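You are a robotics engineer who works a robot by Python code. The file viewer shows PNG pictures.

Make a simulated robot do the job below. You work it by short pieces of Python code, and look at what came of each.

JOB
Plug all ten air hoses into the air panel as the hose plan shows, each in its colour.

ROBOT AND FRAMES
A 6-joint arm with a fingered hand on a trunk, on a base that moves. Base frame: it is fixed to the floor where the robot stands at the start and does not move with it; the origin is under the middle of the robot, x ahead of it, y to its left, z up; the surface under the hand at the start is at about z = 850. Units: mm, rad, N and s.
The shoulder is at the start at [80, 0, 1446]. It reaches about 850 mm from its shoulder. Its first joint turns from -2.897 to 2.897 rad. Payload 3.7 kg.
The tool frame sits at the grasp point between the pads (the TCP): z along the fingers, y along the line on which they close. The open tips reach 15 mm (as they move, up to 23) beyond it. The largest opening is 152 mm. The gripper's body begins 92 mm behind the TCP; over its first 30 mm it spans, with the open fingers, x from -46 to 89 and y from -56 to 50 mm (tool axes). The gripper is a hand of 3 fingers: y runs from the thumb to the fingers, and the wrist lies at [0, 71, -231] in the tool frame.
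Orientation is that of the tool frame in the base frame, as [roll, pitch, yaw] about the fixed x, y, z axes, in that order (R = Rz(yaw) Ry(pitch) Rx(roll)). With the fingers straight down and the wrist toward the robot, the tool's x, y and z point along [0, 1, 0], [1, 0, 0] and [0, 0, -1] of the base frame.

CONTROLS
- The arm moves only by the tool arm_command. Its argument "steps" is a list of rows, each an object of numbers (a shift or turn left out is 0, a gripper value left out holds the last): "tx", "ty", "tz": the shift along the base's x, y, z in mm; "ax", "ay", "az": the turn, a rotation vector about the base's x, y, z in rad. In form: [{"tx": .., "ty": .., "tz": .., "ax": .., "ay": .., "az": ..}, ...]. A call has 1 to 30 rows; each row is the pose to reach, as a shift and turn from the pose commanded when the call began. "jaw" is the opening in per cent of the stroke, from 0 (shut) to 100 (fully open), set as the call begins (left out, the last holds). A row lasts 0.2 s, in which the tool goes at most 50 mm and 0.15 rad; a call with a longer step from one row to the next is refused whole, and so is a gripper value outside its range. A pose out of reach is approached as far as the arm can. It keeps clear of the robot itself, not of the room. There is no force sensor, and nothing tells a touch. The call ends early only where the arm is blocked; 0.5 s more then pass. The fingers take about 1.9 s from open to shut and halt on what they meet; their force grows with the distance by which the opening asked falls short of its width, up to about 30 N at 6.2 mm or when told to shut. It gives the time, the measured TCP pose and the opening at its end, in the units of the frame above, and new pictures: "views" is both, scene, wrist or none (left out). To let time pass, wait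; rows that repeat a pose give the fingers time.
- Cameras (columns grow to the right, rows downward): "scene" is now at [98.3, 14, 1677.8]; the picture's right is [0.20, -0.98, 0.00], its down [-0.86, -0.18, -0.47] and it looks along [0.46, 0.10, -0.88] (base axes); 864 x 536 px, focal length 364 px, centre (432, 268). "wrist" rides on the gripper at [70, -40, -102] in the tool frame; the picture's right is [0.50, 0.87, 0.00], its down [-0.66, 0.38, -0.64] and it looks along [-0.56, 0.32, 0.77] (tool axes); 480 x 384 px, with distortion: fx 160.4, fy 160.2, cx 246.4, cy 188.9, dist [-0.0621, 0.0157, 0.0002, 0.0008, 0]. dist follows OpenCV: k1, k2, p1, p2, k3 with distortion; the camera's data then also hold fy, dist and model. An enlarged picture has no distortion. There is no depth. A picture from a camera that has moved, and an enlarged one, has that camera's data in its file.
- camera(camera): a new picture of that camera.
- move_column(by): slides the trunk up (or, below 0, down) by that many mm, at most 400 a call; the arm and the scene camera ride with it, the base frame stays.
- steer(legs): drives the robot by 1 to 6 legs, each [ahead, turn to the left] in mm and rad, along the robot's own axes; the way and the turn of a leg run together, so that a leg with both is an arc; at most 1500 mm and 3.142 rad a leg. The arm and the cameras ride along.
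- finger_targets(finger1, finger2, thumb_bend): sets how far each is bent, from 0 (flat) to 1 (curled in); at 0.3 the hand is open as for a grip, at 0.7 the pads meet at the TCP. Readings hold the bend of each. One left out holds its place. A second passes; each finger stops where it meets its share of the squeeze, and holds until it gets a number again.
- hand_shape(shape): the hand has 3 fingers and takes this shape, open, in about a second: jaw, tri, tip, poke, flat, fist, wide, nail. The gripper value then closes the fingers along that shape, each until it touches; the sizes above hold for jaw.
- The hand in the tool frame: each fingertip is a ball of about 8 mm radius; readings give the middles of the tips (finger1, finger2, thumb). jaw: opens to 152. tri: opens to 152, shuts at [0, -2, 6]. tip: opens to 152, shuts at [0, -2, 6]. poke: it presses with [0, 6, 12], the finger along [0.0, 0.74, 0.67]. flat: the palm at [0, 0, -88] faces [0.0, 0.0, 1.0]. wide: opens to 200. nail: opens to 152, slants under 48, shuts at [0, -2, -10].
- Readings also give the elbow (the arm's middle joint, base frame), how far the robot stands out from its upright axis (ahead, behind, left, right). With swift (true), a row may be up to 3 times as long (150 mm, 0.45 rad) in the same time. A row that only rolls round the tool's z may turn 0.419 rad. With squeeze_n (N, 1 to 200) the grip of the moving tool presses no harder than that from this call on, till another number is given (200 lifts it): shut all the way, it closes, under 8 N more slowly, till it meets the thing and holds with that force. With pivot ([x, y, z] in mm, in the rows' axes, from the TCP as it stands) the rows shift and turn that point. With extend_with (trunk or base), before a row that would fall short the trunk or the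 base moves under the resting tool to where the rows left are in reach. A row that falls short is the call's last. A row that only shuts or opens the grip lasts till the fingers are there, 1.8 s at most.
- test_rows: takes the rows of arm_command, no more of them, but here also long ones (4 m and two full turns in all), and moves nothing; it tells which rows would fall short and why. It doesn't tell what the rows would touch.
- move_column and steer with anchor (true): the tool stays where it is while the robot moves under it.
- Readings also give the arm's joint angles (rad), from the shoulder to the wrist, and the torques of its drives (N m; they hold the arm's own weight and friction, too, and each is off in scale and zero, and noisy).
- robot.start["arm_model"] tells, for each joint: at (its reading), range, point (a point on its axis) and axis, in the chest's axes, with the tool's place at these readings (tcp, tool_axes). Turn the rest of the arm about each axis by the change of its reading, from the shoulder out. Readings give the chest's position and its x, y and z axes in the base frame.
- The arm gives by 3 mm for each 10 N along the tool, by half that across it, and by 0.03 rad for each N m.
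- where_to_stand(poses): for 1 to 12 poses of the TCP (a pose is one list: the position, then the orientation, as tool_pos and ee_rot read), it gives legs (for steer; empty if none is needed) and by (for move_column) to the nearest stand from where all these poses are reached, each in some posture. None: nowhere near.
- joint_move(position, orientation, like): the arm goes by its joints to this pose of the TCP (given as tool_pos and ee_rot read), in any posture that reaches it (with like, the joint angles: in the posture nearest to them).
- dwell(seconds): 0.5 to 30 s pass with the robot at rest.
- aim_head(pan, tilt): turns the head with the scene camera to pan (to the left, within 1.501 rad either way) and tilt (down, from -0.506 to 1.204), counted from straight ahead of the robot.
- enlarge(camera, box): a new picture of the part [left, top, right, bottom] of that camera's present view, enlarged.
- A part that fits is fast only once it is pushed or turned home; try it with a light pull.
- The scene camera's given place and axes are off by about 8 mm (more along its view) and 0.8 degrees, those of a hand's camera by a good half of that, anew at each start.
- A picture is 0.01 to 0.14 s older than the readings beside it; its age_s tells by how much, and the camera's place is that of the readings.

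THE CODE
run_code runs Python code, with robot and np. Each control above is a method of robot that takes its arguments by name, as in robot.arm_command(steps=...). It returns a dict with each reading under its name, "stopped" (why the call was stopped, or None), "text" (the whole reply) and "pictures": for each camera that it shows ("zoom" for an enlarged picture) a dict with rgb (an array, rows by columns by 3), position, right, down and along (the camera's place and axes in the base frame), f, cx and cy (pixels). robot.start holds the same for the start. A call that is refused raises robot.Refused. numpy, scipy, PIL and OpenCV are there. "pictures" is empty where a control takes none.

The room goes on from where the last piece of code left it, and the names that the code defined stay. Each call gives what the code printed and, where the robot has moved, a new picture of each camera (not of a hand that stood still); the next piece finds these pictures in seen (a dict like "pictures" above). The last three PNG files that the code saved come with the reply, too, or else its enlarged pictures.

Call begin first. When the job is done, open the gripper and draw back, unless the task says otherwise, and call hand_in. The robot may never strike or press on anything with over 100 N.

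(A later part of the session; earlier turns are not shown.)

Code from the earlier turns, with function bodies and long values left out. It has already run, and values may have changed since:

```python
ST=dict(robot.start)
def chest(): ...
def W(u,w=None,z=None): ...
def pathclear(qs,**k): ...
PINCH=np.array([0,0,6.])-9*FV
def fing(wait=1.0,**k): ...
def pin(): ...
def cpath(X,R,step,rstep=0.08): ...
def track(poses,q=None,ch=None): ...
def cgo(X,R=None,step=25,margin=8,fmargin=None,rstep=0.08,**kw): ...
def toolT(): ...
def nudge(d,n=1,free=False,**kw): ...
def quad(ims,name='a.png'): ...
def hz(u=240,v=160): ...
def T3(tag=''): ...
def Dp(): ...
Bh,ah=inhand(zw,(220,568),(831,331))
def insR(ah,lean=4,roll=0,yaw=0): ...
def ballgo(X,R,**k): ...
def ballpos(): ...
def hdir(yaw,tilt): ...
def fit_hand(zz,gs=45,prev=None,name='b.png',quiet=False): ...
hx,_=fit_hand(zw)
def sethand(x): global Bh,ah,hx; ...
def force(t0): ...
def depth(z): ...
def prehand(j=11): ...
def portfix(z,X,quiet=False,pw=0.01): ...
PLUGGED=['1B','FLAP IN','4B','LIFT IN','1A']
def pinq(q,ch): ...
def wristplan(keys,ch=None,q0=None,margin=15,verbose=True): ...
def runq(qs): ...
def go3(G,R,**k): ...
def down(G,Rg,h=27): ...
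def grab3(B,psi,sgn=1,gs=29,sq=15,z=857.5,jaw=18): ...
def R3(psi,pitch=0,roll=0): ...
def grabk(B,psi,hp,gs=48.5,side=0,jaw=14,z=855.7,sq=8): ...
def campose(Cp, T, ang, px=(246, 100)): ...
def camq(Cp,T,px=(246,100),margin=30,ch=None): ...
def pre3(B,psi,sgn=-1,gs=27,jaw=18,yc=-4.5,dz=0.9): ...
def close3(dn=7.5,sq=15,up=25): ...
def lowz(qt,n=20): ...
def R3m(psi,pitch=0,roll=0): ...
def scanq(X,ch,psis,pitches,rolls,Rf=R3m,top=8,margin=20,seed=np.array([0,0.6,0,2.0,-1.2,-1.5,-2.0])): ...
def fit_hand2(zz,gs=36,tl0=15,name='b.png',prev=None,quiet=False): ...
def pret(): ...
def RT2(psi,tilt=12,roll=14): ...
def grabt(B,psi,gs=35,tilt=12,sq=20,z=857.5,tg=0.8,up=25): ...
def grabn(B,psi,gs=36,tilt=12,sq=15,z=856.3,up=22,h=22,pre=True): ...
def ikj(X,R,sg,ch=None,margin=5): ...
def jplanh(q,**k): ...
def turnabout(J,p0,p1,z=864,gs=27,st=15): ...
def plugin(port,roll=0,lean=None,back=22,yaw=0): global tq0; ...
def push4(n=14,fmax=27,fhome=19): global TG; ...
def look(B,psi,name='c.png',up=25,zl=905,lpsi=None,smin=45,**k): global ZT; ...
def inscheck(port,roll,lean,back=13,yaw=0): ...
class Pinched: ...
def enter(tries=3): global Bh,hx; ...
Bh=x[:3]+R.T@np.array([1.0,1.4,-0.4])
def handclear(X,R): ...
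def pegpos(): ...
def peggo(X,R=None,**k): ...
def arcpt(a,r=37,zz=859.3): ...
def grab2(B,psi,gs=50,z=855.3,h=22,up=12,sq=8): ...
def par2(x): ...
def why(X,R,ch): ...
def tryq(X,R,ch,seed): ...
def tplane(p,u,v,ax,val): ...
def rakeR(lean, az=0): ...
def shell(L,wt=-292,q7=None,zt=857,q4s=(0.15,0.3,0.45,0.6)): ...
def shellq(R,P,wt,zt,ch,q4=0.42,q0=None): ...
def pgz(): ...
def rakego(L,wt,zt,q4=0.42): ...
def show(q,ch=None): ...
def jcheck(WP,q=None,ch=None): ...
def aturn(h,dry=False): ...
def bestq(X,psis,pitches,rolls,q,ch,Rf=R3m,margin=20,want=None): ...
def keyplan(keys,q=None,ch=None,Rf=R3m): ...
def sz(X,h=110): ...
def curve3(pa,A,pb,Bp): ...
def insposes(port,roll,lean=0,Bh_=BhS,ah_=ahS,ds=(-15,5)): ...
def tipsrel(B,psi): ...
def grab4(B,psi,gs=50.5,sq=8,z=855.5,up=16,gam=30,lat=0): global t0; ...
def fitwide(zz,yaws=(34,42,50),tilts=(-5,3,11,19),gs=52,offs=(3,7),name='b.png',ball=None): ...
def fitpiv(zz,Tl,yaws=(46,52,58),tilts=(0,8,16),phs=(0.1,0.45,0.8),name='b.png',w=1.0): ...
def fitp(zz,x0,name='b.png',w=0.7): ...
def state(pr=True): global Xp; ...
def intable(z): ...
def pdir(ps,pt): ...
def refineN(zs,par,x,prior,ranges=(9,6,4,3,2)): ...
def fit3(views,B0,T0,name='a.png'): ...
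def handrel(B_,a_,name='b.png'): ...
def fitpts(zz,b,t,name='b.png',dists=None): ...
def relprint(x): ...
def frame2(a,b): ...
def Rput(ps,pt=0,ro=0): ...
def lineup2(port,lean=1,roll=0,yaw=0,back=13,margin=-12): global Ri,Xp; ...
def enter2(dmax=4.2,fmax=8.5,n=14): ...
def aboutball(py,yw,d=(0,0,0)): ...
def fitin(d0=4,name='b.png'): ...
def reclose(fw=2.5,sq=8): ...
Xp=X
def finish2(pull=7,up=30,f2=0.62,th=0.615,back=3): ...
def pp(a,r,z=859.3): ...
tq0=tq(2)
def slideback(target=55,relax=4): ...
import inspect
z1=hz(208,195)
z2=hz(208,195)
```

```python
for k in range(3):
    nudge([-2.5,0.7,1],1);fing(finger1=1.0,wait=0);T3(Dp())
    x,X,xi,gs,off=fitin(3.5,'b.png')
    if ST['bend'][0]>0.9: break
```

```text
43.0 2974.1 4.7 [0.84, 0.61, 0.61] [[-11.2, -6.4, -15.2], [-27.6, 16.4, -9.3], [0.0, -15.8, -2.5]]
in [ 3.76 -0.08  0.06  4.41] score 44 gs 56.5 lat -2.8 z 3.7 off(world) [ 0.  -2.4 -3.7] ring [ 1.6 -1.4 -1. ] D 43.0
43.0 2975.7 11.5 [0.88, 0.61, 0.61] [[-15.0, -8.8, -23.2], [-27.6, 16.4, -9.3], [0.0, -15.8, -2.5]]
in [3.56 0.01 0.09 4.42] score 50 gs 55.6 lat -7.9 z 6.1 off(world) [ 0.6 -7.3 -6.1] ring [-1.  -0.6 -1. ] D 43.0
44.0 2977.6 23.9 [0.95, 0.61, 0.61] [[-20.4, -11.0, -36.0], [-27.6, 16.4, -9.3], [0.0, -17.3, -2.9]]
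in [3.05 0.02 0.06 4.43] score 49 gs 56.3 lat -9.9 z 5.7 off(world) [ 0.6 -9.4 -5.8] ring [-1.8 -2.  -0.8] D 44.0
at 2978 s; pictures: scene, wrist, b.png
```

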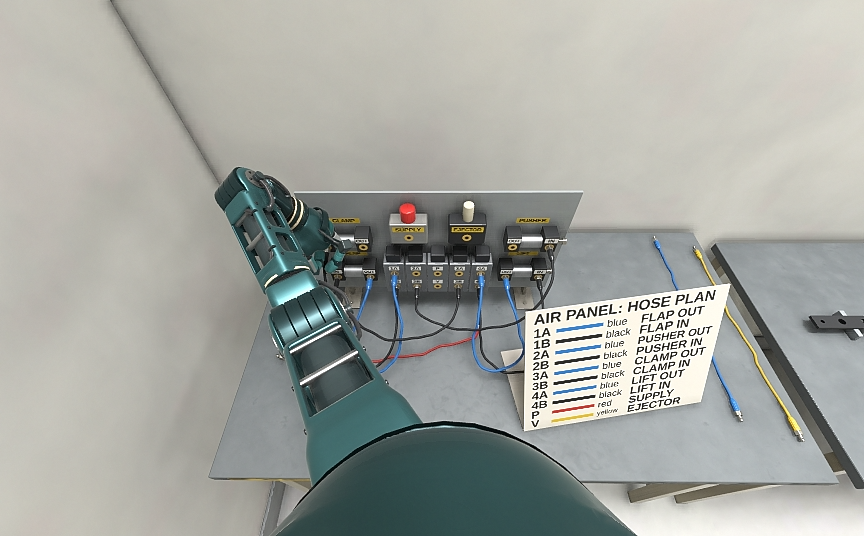

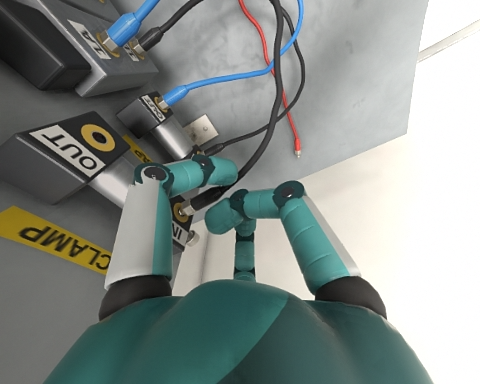

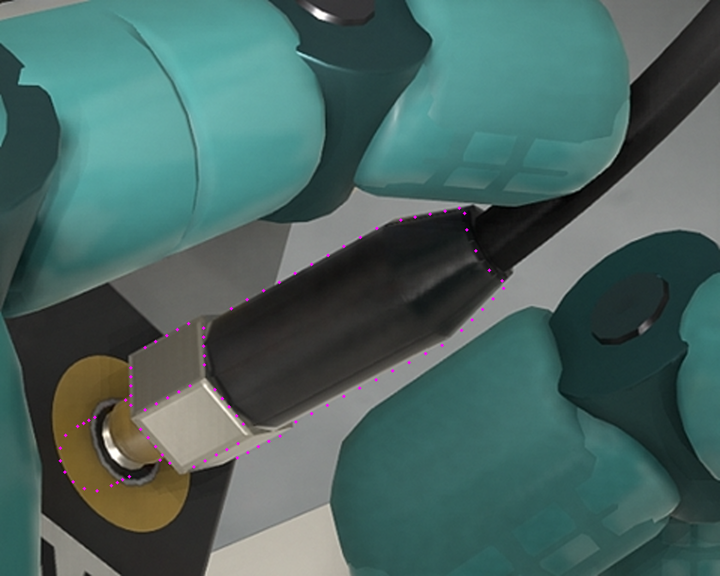

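```python
nudge([0,-2.5,9],3);prehand(9)
x,X,xi,gs,off=fitin(3.5,'b.png')
def closedoff(x):
    a_=hdir(x[3],x[4]);Mc=np.array([-6.9,-4,-9.8]);Q=x[:3]+a_*((Mc-x[:3])@a_);print('closed gs %.1f'%((x[:3]-Mc)@a_),'off',(Q-Mc).round(1),'world',(toolT()[1]@(Q-Mc)).round(1));return (x[:3]-Mc)@a_,toolT()[1]@(Q-Mc)
closedoff(x)
```

```text
26.1 2982.0 26.9 [1.0, 0.72, 0.59] [[-18.1, -10.1, -46.1], [-14.0, 7.1, -9.3], [0.5, -14.6, -10.4]]
in [3.57 0.01 0.09 4.41] score 47 gs 61.3 lat 2.7 z 21.0 off(world) [  2.    1.7 -21.2] ring [ 0.  -0.4 -0.9] D 26.1
closed gs 61.1 off [-4.  -0.3 20.9] world [  2.    1.8 -21.1]
at 2982 s; pictures: scene, wrist, b.png
```

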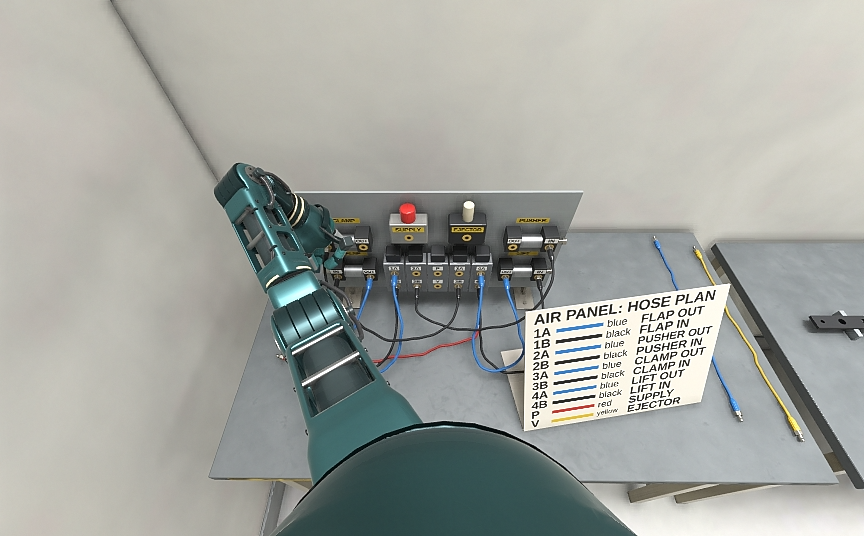

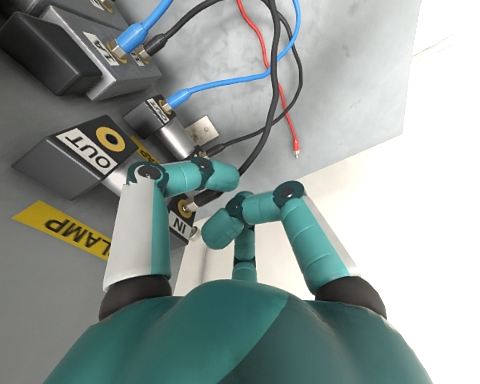

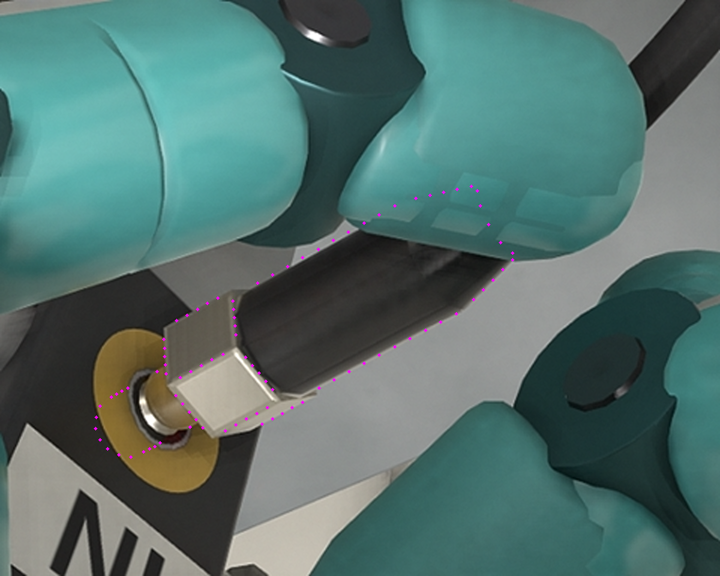

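```python
for zt in (12,7,4,1.5):
    g,o=closedoff(x)
    d=o+np.array([1,0,0.09])*(g-54.5)+[0,0,zt];nudge(d,2)
    x,X,xi,gs,off=fitin(3.5,'b.png')
    if xi[0]<2.7: break
closedoff(x);T3(Dp())
```

```text
closed gs 61.1 off [-4.  -0.3 20.9] world [  2.    1.8 -21.1]
in [2.9  0.04 0.06 4.4 ] score 49 gs 53.5 lat -1.1 z 10.4 off(world) [  0.7  -1.6 -10.5] ring [ 0.3 -0.6 -1.4] D 26.1
closed gs 53.3 off [-0.4 -2.  10.3] world [  0.7  -1.5 -10.4]
in [3.57 0.01 0.1  4.42] score 47 gs 54.1 lat 1.7 z 10.4 off(world) [  1.    1.2 -10.5] ring [-0.2 -0.9 -2.7] D 26.1
closed gs 53.8 off [-2.2  0.2 10.3] world [  1.    1.3 -10.4]
in [3.67 0.01 0.1  4.42] score 52 gs 54.9 lat 0.3 z 4.3 off(world) [ 0.4  0.1 -4.4] ring [ 0.2 -0.7 -2.7] D 26.1
closed gs 54.6 off [-0.8 -0.2  4.2] world [ 0.4  0.2 -4.3]
in [3.47 0.01 0.11 4.41] score 46 gs 54.7 lat -0.8 z 2.3 off(world) [ 0.3 -0.9 -2.3] ring [ 0.6 -1.2 -2.8] D 26.1
closed gs 54.5 off [ 0.1 -0.9  2.2] world [ 0.3 -0.8 -2.2]
26.1 2985.4 26.8 [1.0, 0.72, 0.59] [[-18.1, -10.1, -46.1], [-14.0, 7.1, -9.3], [0.5, -14.6, -10.4]]
at 2985 s; pictures: scene, wrist, b.png
```

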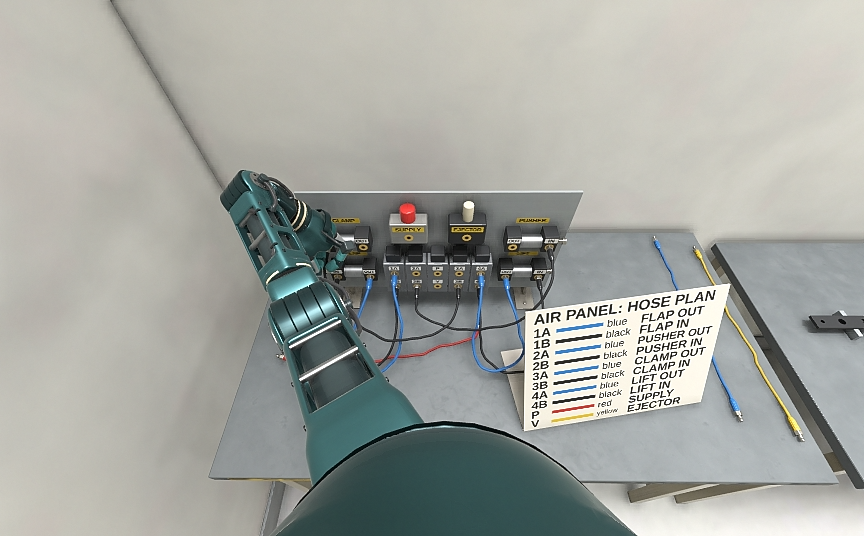

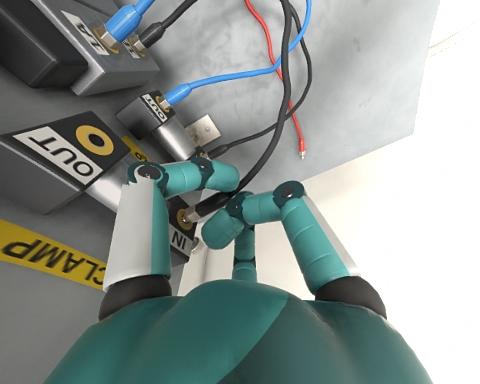

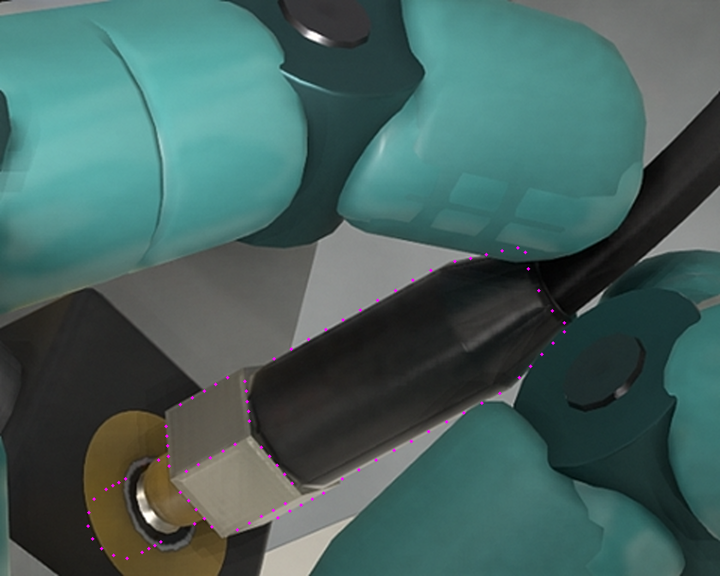

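```python
nudge([0,-0.5,0.7])
reclose(fw=1.5,sq=8)
x,X,xi,gs,off=fitin(3.5,'b.png');print(force(tq0).round(0))
```

```text
19.1 2987.4 0.0 [0.83, 0.72, 0.63] [[-7.4, -3.7, -18.3], [-9.9, 6.1, -5.9], [0.1, -10.2, -6.5]]
16.9 2990.0 27.9 [0.99, 0.73, 0.63] [[-19.6, -11.2, -45.2], [-8.5, 4.3, -5.0], [0.1, -10.2, -6.5]]
in [ 2.75 -0.03  0.26  4.43] score 47 gs 55.1 lat 3.3 z 5.9 off(world) [ 1.7  2.9 -6.1] ring [ 0.3 -1.  -2.1] D 16.9
[-2.  1. -3.]
at 2990 s; pictures: scene, wrist, b.png
```

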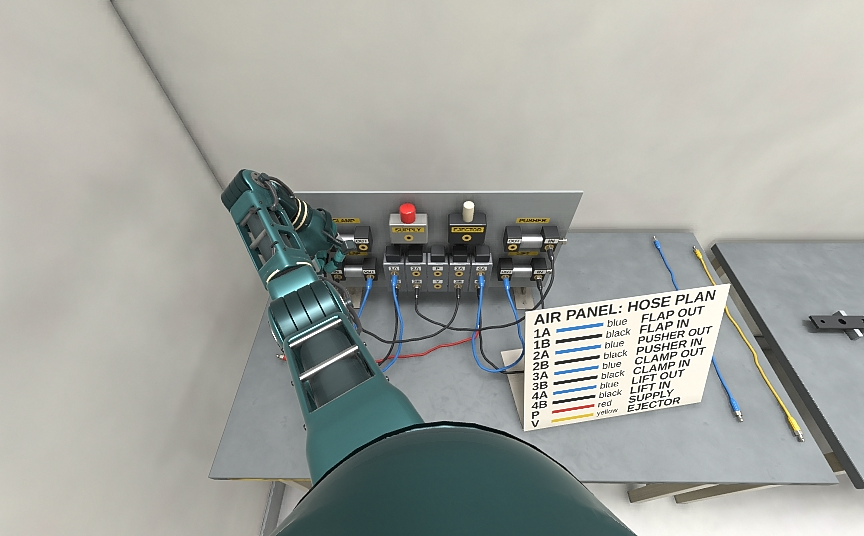

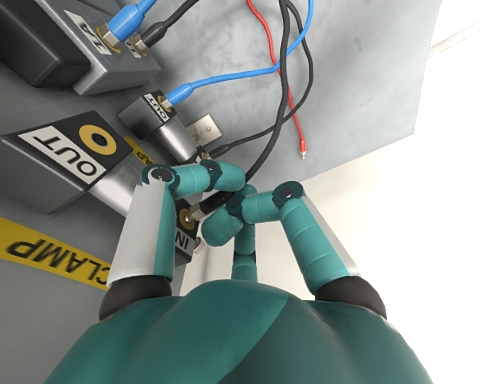

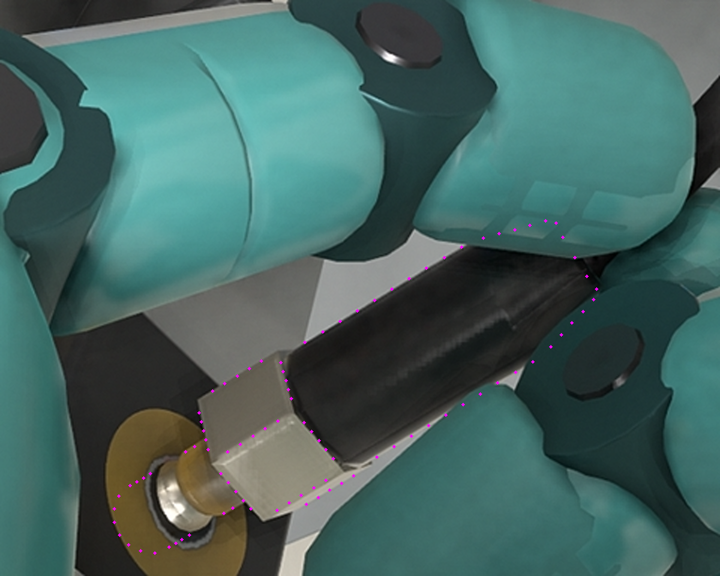

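```python
for i in range(2):
    nudge([0.8,0,2.5]);x,X,xi,gs,off=fitin(3,'b.png');print(np.array(ST['fingertips']).round(1).tolist(),force(tq0).round(0))
```

```text
in [ 2.04 -0.06  0.24  4.45] score 50 gs 54.4 lat 3.9 z 7.1 off(world) [ 2.   3.4 -7.2] ring [ 1.6 -2.  -1.9] D 16.9
[[-18.8, -11.1, -47.6], [-8.5, 4.3, -5.0], [0.1, -10.2, -6.5]] [ 2.  0. -1.]
in [ 1.63 -0.03  0.19  4.43] score 52 gs 54.0 lat 3.2 z 6.5 off(world) [ 1.4  2.7 -6.7] ring [ 2.4 -1.2 -1.4] D 16.9
[[-18.8, -11.1, -47.6], [-8.5, 4.3, -5.0], [0.1, -10.2, -6.5]] [ 4. -0. -0.]
at 2995 s; pictures: scene, wrist, b.png
```

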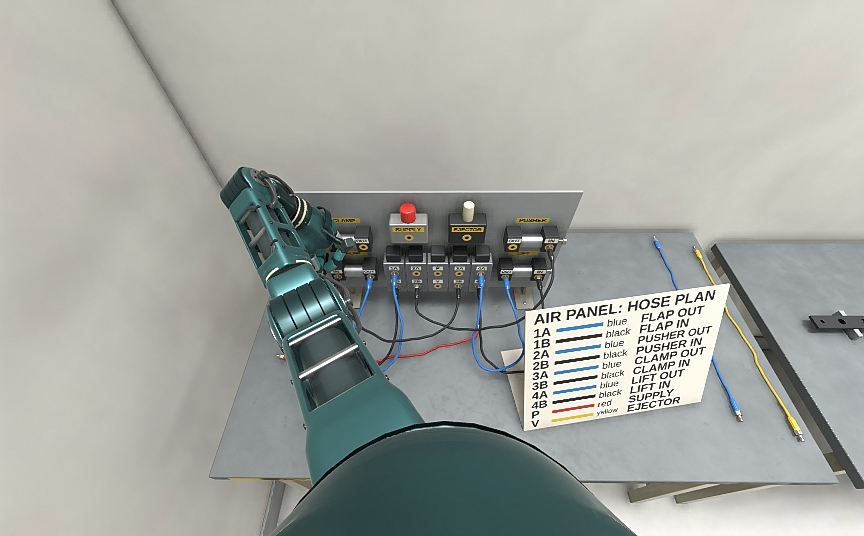

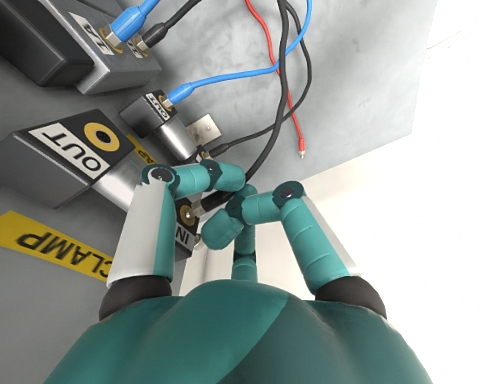

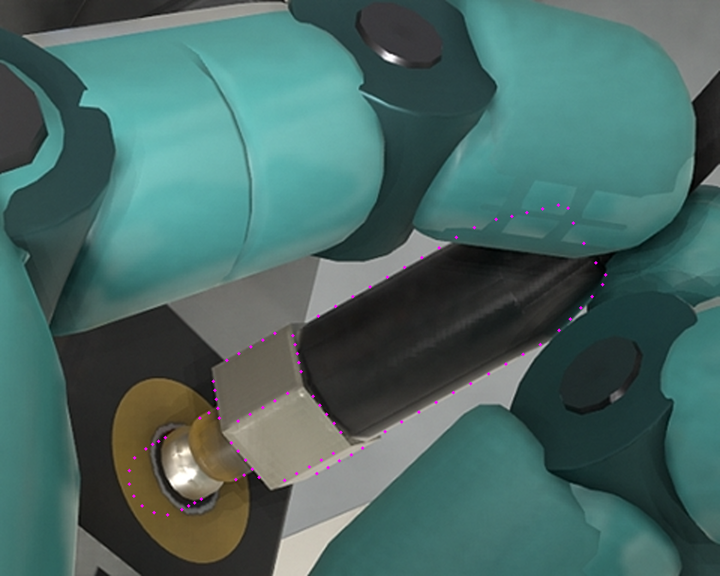

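```python
nudge([2,0,0]);x,X,xi,gs,off=fitin(3,'a.png');print(force(tq0).round(0))
for i in range(2):
    if xi[0]<2.3: break
    nudge([0.6,-0.5,2]);x,X,xi,gs,off=fitin(3,'b.png');print(np.array(ST['fingertips']).round(1).tolist(),force(tq0).round(0))
```

```text
in [ 2.37 -0.06  0.24  4.45] score 52 gs 54.1 lat 5.1 z 8.7 off(world) [ 2.4  4.4 -8.9] ring [ 4.2 -1.  -1.1] D 16.9
[6. 1. 1.]
in [ 1.8  -0.03  0.18  4.42] score 48 gs 53.5 lat 3.2 z 6.6 off(world) [ 1.3  2.7 -6.7] ring [ 4.4 -1.4 -0.2] D 16.9
[[-18.8, -11.1, -47.6], [-8.5, 4.3, -5.0], [0.1, -10.2, -6.5]] [7. 0. 2.]
at 2995 s; pictures: scene, wrist, a.png, b.png
```

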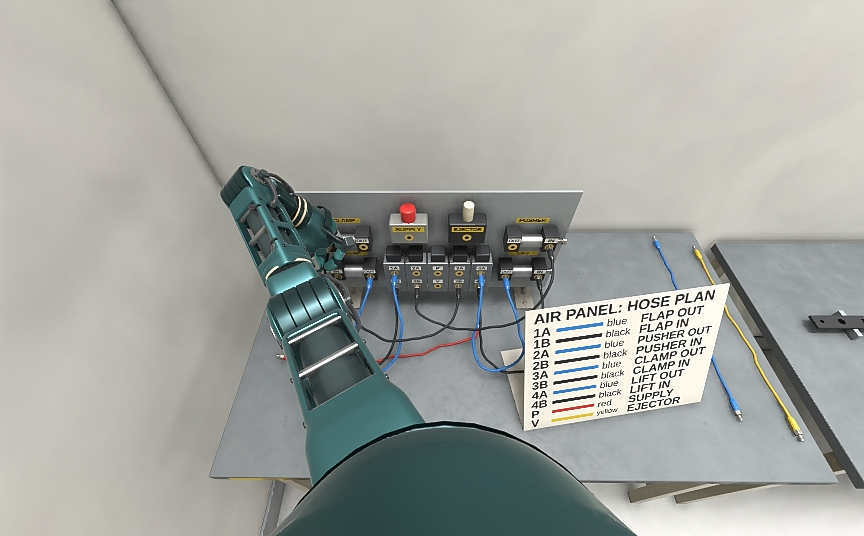

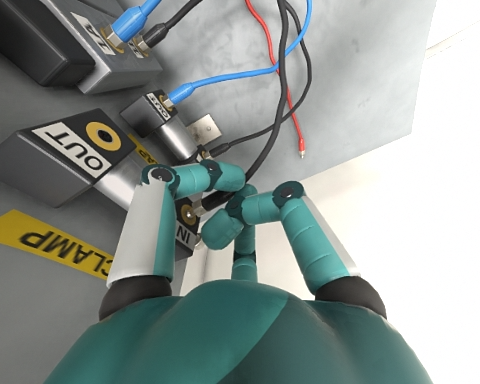

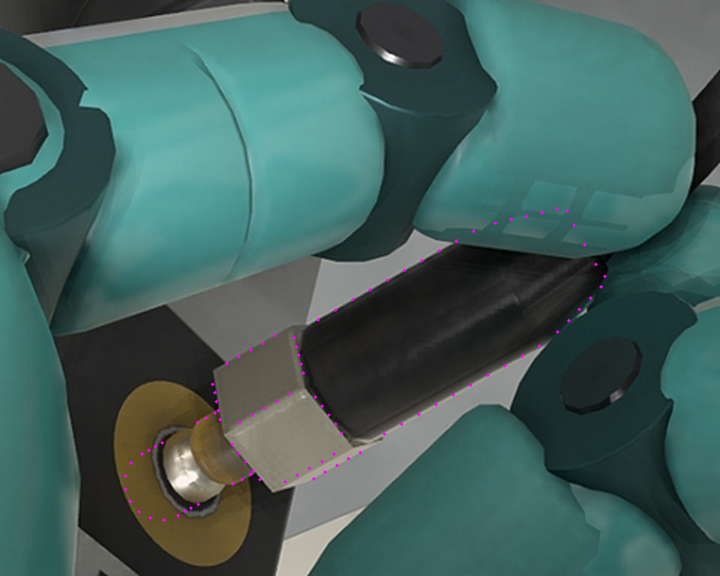

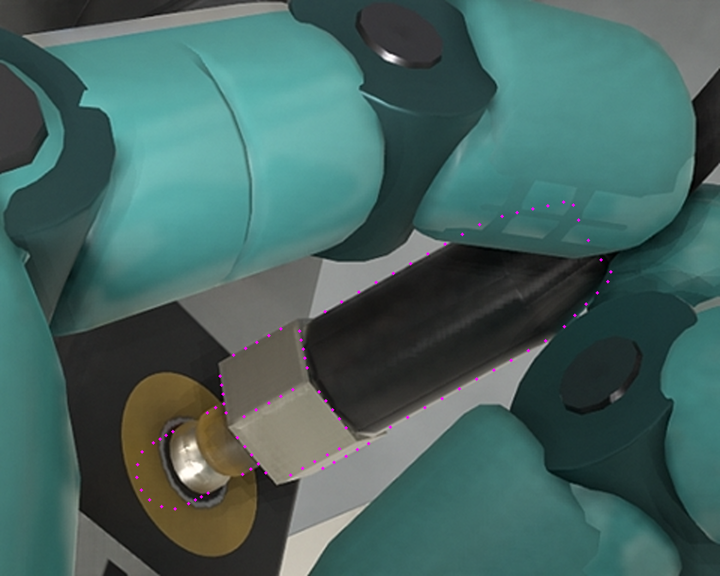

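```python
nudge([-3,0,0],2);z=hz(208,195)
x2,s=fit_hand(z,prev=x,name='b.png');sethand(x2)
X=portfix(z,Xp,True);print('ring',X,Xp,'ball-ring',None if X is None else (ballpos()-X).round(1),'dir',(toolT()[1]@ah).round(2),force(tq0).round(0))
```

```text
hand fit [-50.4 -30.2 -13. ] yaw 33.2 tilt -14.4 gs 53.7 off [-2.7  1.3  6.1] score 47
ring [ 618.846  459.829 1103.565] [ 617.379  460.959 1103.586] ball-ring [ 1.8 -0.2  0.2] dir [ 0.98 -0.02  0.17] [ 5. -0. -0.]
at 2996 s; pictures: scene, wrist, b.png
```

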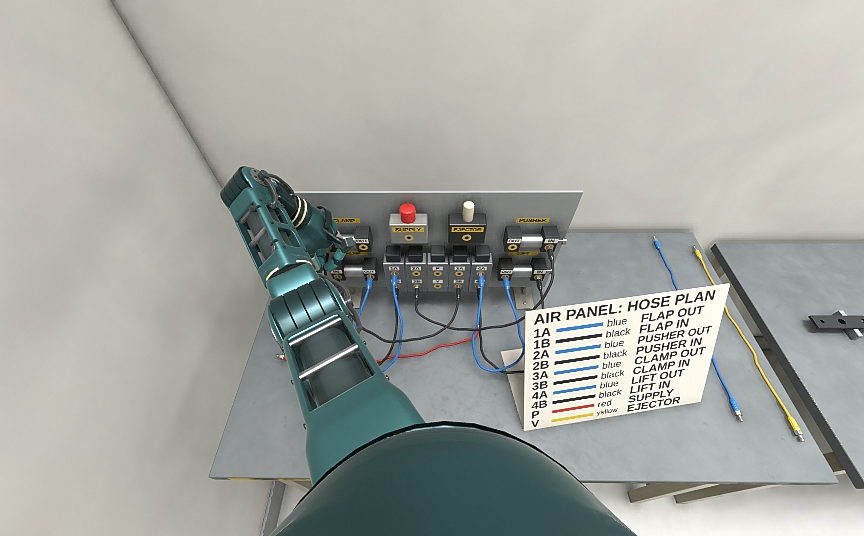

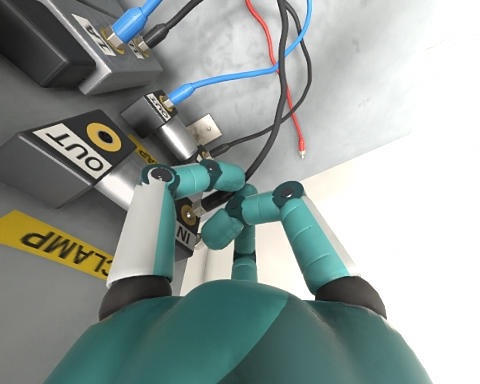

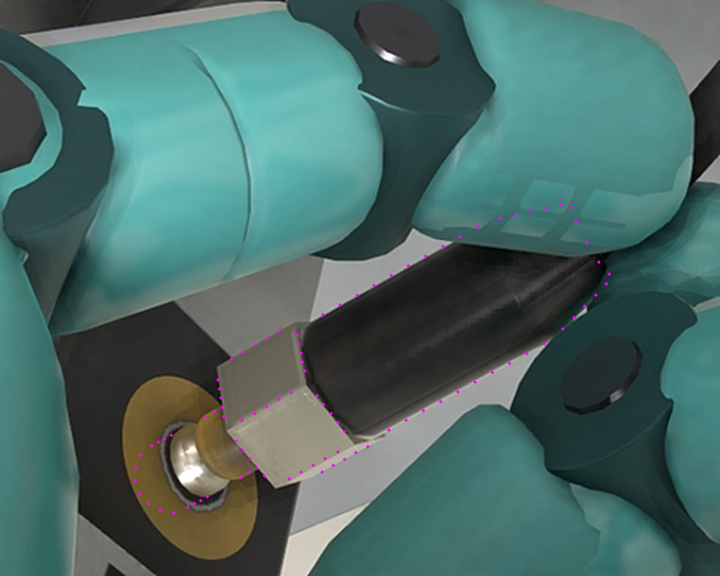

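```python
for ln in (-4.4,-8,-11,-14):
    Ri=insR(ah,ln,0,0)
    out=[]
    for d in (2,14):
        Xb=X+[d,0,0];poses=cpath(Xb+Ri@(PINCH-Bh),Ri,8,0.05)
        try:
            qs=track(poses);out.append((pathclear(qs[-1:],skipf=True),pathclear(qs[-1:])))
        except Exception as e: out.append(str(e))
    print(ln,out)
```

```text
-4.4 [((46.5, 'plate', 37), (16.7, 'parts', 30)), ((34.5, 'plate', 37), (4.7, 'parts', 30))]
-8 [((39.1, 'plate', 37), (15.4, 'parts', 30)), ((27.1, 'plate', 37), (3.4, 'parts', 30))]
-11 [((32.8, 'plate', 37), (14.3, 'parts', 30)), "('unreachable', array([ 573.,  457., 1102.]), array([-0.51,  1.24,  0.  ,  0.28, -0.59, -1.63, -1.68]), np.float64(18.480646957539488))"]
-14 ["('unreachable', array([ 561.,  457., 1105.]), array([-0.51,  1.25,  0.  ,  0.28, -0.57, -1.67, -1.7 ]), np.float64(10.232480801117491))", "('unreachable', array([ 570.,  458., 1103.]), array([-0.51,  1.24,  0.  ,  0.28, -0.59, -1.64, -1.68]), np.float64(17.203820234643928))"]
at 2996 s; pictures: none, as the robot has not moved
```

```python
Xp=X.copy()
def state(name='b.png'):
    global Xp
    z=hz(208,195);x2,s=fit_hand(z,prev=hx,name=name,quiet=True)
    if s>30: sethand(x2)
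    r=depth(z);print('depth',None if r is None else (r[0].tolist(),r[1]),'cmd',(ballpos()-Xp).round(1),'dir',(toolT()[1]@ah).round(2),'s',round(s),'F',force(tq0).round(0),'D',Dp());return r
Ri=insR(ah,-7.5,0,0);ballgo(ballpos(),Ri,step=4,rstep=0.02,margin=-12,fmargin=-25,free=False);r=state()
for i in range(3):
    nudge([0.3,0,1.6]);r=state()
    if r is not None and (r[0][0]<0.8 or abs(r[0][2])>1.5): break
```

```text
depth ([2.1, 0.0, -0.1], 44) cmd [ 1.7 -0.5 -0.3] dir [1.   0.01 0.1 ] s 47 F [ 2. -0.  1.] D 16.9
depth ([2.2, 0.0, -0.0], 47) cmd [ 1.6 -0.3  0.7] dir [1.   0.03 0.07] s 47 F [4. 1. 1.] D 16.9
depth ([2.0, -0.4, 0.8], 50) cmd [ 1.5 -1.4  2.2] dir [1.   0.02 0.05] s 48 F [ 4. -0.  2.] D 16.9
depth ([3.1, 0.2, -0.1], 53) cmd [ 2.8 -0.9  1.1] dir [1.   0.   0.03] s 45 F [2. 0. 2.] D 16.9
at 2999 s; pictures: scene, wrist, b.png
```

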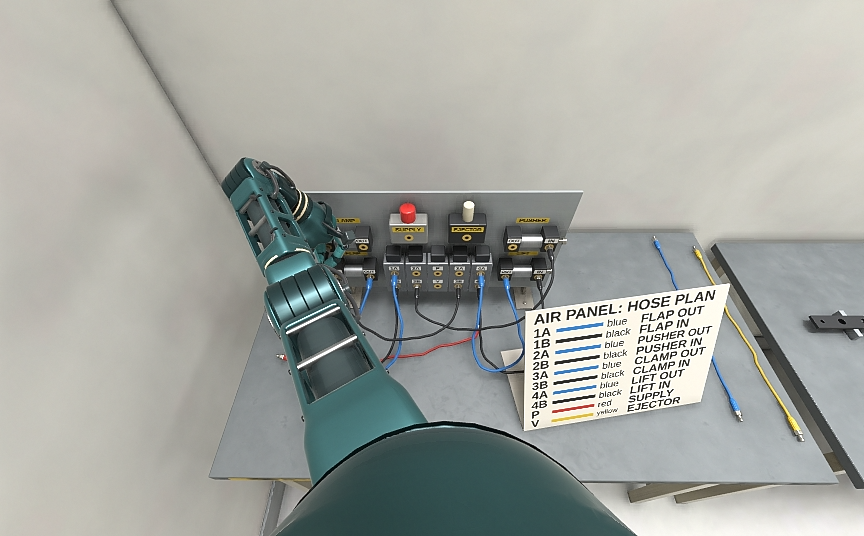

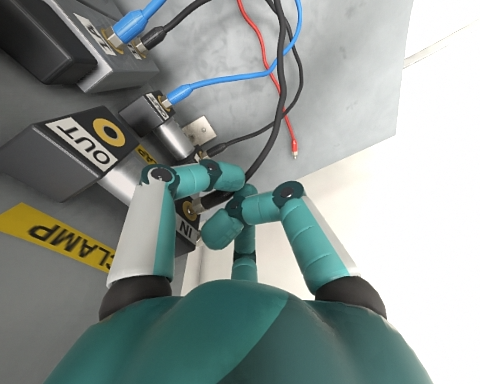

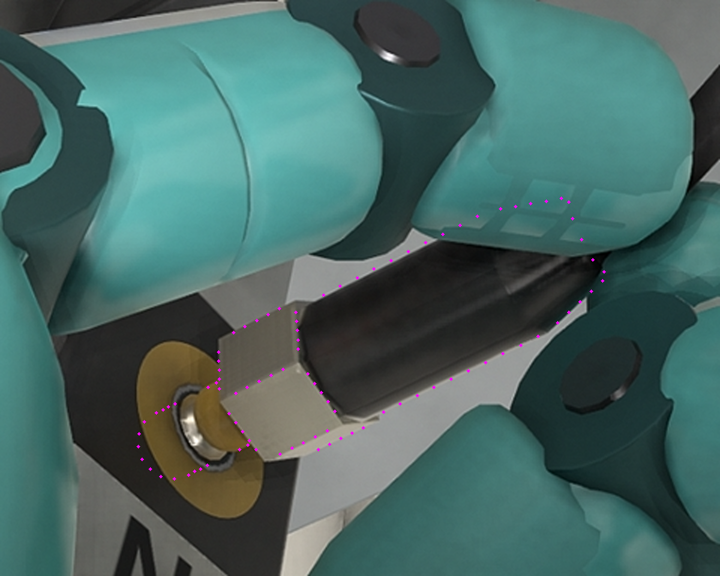

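```python
print(np.round(ST['joint angles'],2),chest()[0].round(0))
p,R=toolT()
t=robot.test_rows(steps=[dict(zip(('tx','ty','tz'),(W(d,0,0)-W(0,0,0)).tolist())) for d in (8,14,20)]);print(t['text'][:600])
```

```text
[-0.53  1.04  0.    0.71 -0.65 -1.79 -1.76] [ -57.  203. 1463.]
every row is in reach
fingertips at the last pose, as now bent (base frame): [[511.0, 567.0, 1148.0], [487.0, 570.0, 1109.0], [492.0, 554.0, 1109.0]]
at 2999 s; pictures: scene, wrist
```

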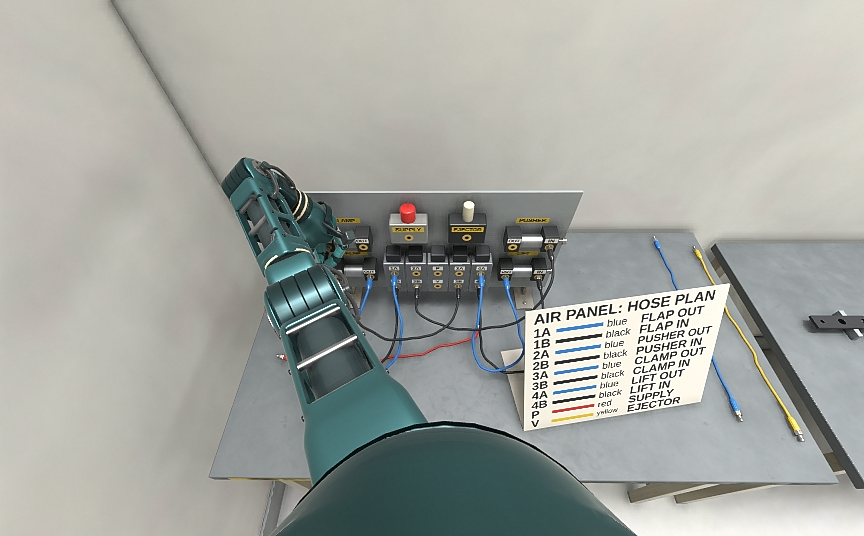

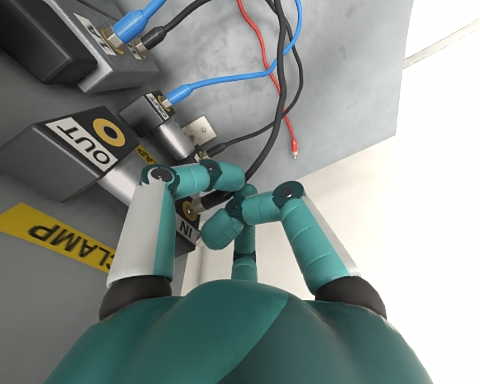

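```python
ok=push4(n=12,fmax=25,fhome=18)
```

```text
Traceback (most recent call last):
  File "code317", line 33, in push4
    nudge([2,c[0],c[1]]);z=hz(205,200);ims.append(z['rgb']);F=force(tq0);r=depth(z);f=np.linalg.norm(F)
    ~~~~~^^^^^^^^^^^^^^^
  File "code44", line 20, in nudge
    p,R=toolT();return runposes([(p+np.array(d,float)*(i+1)/n,R) for i in range(n)],free=free,**kw)
                       ~~~~~~~~^^^^^^^^^^^^^^^^^^^^^^^^^^^^^^^^^^^^^^^^^^^^^^^^^^^^^^^^^^^^^^^^^^^^
  File "code57", line 2, in runposes
    track(poses)
    ~~~~~^^^^^^^
  File "code30", line 14, in track
    assert e<1.0,('unreachable',p.round(),q2.round(2),e)
           ^^^^^
AssertionError: ('unreachable', array([ 580.,  458., 1104.]), array([-0.51,  1.29,  0.  ,  0.17, -0.63, -1.54, -1.61]), np.float64(1.6999185695397994))
at 3003 s; pictures: scene, wrist, 3964_zoom.png, 3966_zoom.png, 3968_zoom.png
```

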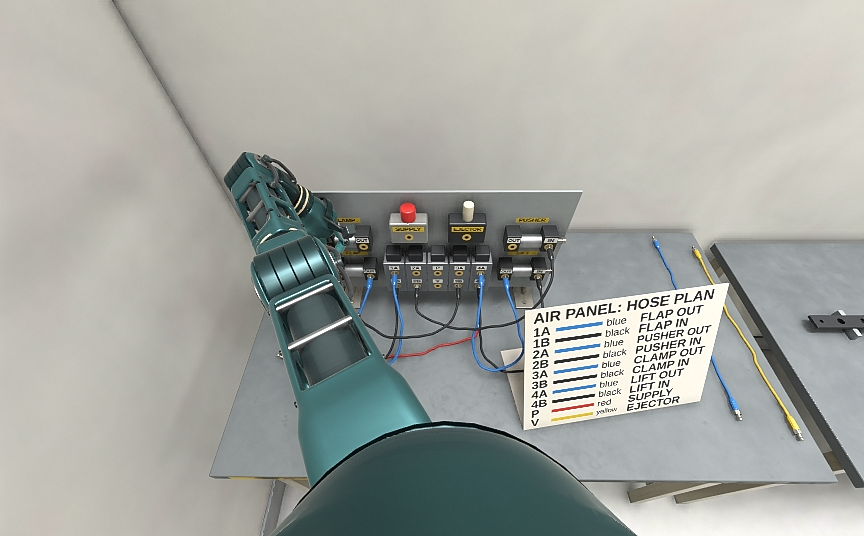

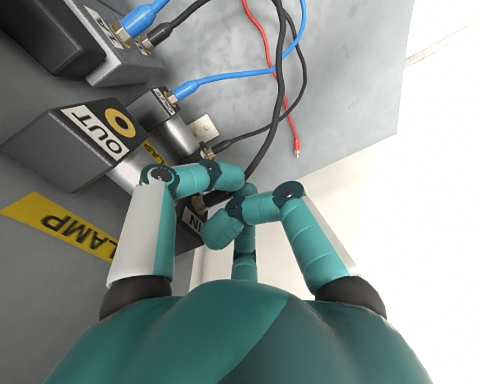

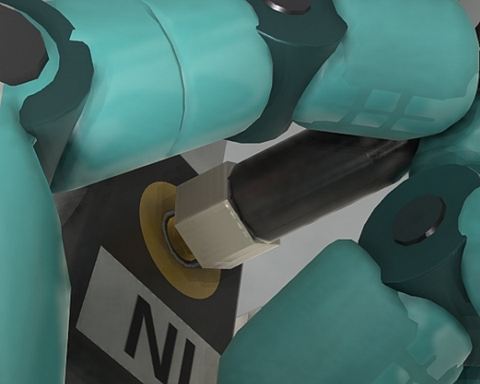

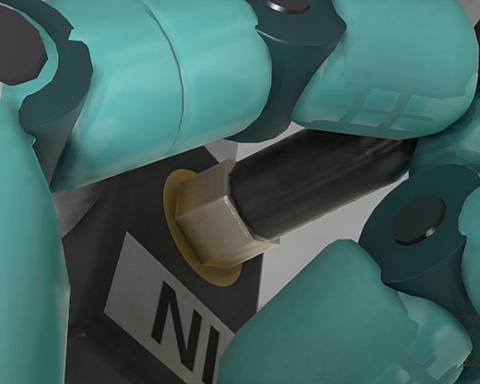

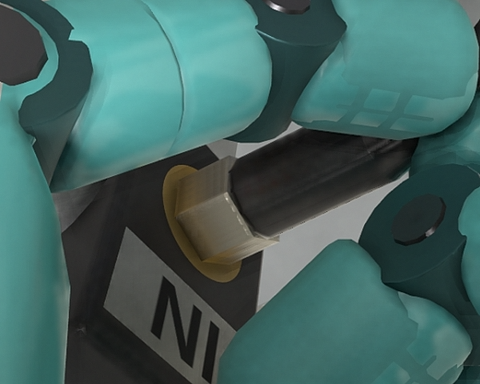

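```python
print(depth(hz(205,200)),force(tq0).round(0),(ballpos()-Xp).round(1),np.round(ST['joint angles'],2))
finish2()
```

```text
(array([12.4,  0.7,  1.2]), 15) [16.  0.  1.] [18.8 -0.1  1.8] [-0.52  1.16  0.    0.45 -0.63 -1.68 -1.7 ]
neutral (array([11.1,  0.3,  1.1]), 23) [ 6. -1.  1.]
pull 7.5 (array([ 9. , -0.4,  0.5]), 18) [-5. -1.  0.] 15.6
34.3 [-0. -0.  1.]
at 3012 s; pictures: scene, wrist, a.png
```

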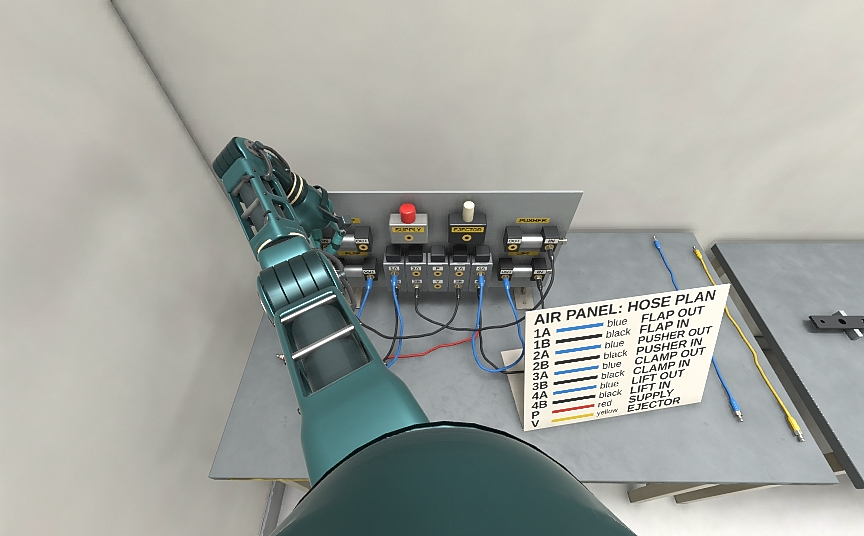

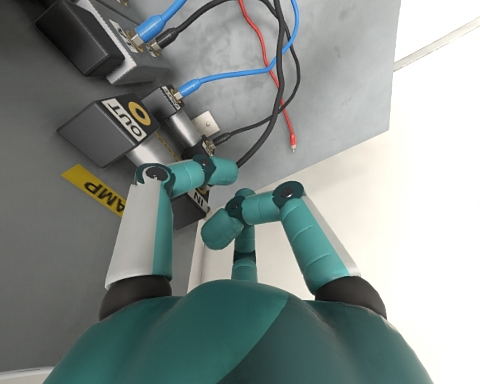

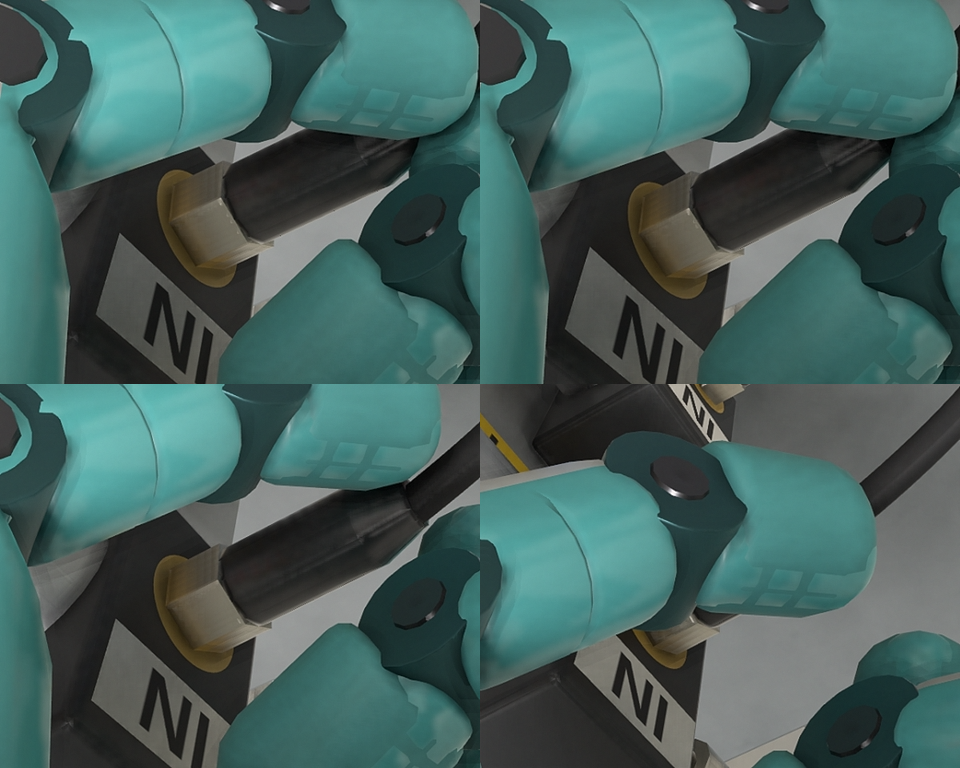

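```python
PLUGGED.append('CLAMP IN');print(PLUGGED)
cgo(pin()+[-70,0,60]);print(pin().round(0))
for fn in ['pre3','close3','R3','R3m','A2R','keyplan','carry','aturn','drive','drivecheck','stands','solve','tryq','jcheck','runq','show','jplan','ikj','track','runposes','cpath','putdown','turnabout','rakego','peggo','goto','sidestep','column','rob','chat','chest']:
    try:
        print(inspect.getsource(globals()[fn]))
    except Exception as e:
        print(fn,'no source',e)
```

```text
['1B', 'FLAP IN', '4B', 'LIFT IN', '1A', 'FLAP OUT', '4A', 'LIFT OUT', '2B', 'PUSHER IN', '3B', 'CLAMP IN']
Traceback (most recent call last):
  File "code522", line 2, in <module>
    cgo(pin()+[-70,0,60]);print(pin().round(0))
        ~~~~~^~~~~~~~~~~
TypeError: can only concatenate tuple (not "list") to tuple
at 3012 s; pictures: none, as the robot has not moved
```

```python
cgo(pin()[0]+[-70,0,60]);print(pin()[0].round(0))
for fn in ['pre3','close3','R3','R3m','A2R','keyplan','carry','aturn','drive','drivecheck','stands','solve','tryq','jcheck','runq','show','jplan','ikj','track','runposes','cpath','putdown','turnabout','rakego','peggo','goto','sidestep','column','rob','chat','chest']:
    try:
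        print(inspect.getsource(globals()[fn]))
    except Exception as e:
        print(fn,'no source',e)
```

```text
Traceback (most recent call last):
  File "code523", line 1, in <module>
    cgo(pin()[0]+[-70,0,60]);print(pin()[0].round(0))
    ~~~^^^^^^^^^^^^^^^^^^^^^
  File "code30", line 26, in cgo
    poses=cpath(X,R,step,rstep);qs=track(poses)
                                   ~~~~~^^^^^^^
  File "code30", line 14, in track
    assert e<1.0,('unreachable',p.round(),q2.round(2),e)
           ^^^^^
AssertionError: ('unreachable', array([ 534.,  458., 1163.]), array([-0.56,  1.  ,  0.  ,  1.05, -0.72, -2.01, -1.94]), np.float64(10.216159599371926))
at 3012 s; pictures: none, as the robot has not moved
```

```python
cgo(pin()[0]+[-50,0,30],insR(ah,8,0,0));print(pin()[0].round(0),np.round(ST['joint angles'],2))
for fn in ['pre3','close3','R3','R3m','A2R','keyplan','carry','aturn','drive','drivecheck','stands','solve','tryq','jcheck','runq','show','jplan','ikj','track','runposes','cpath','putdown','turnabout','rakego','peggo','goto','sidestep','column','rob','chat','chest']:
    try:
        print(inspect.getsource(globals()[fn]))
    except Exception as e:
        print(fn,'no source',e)
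```

```text
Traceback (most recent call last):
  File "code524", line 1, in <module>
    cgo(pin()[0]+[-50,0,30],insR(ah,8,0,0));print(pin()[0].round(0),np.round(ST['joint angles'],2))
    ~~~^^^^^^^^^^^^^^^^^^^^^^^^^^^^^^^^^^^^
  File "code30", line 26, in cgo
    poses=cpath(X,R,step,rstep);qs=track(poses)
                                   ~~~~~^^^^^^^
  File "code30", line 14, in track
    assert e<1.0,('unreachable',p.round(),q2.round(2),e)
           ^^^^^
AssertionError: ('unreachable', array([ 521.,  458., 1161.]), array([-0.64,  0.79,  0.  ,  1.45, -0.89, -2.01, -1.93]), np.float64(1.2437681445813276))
at 3012 s; pictures: none, as the robot has not moved
```

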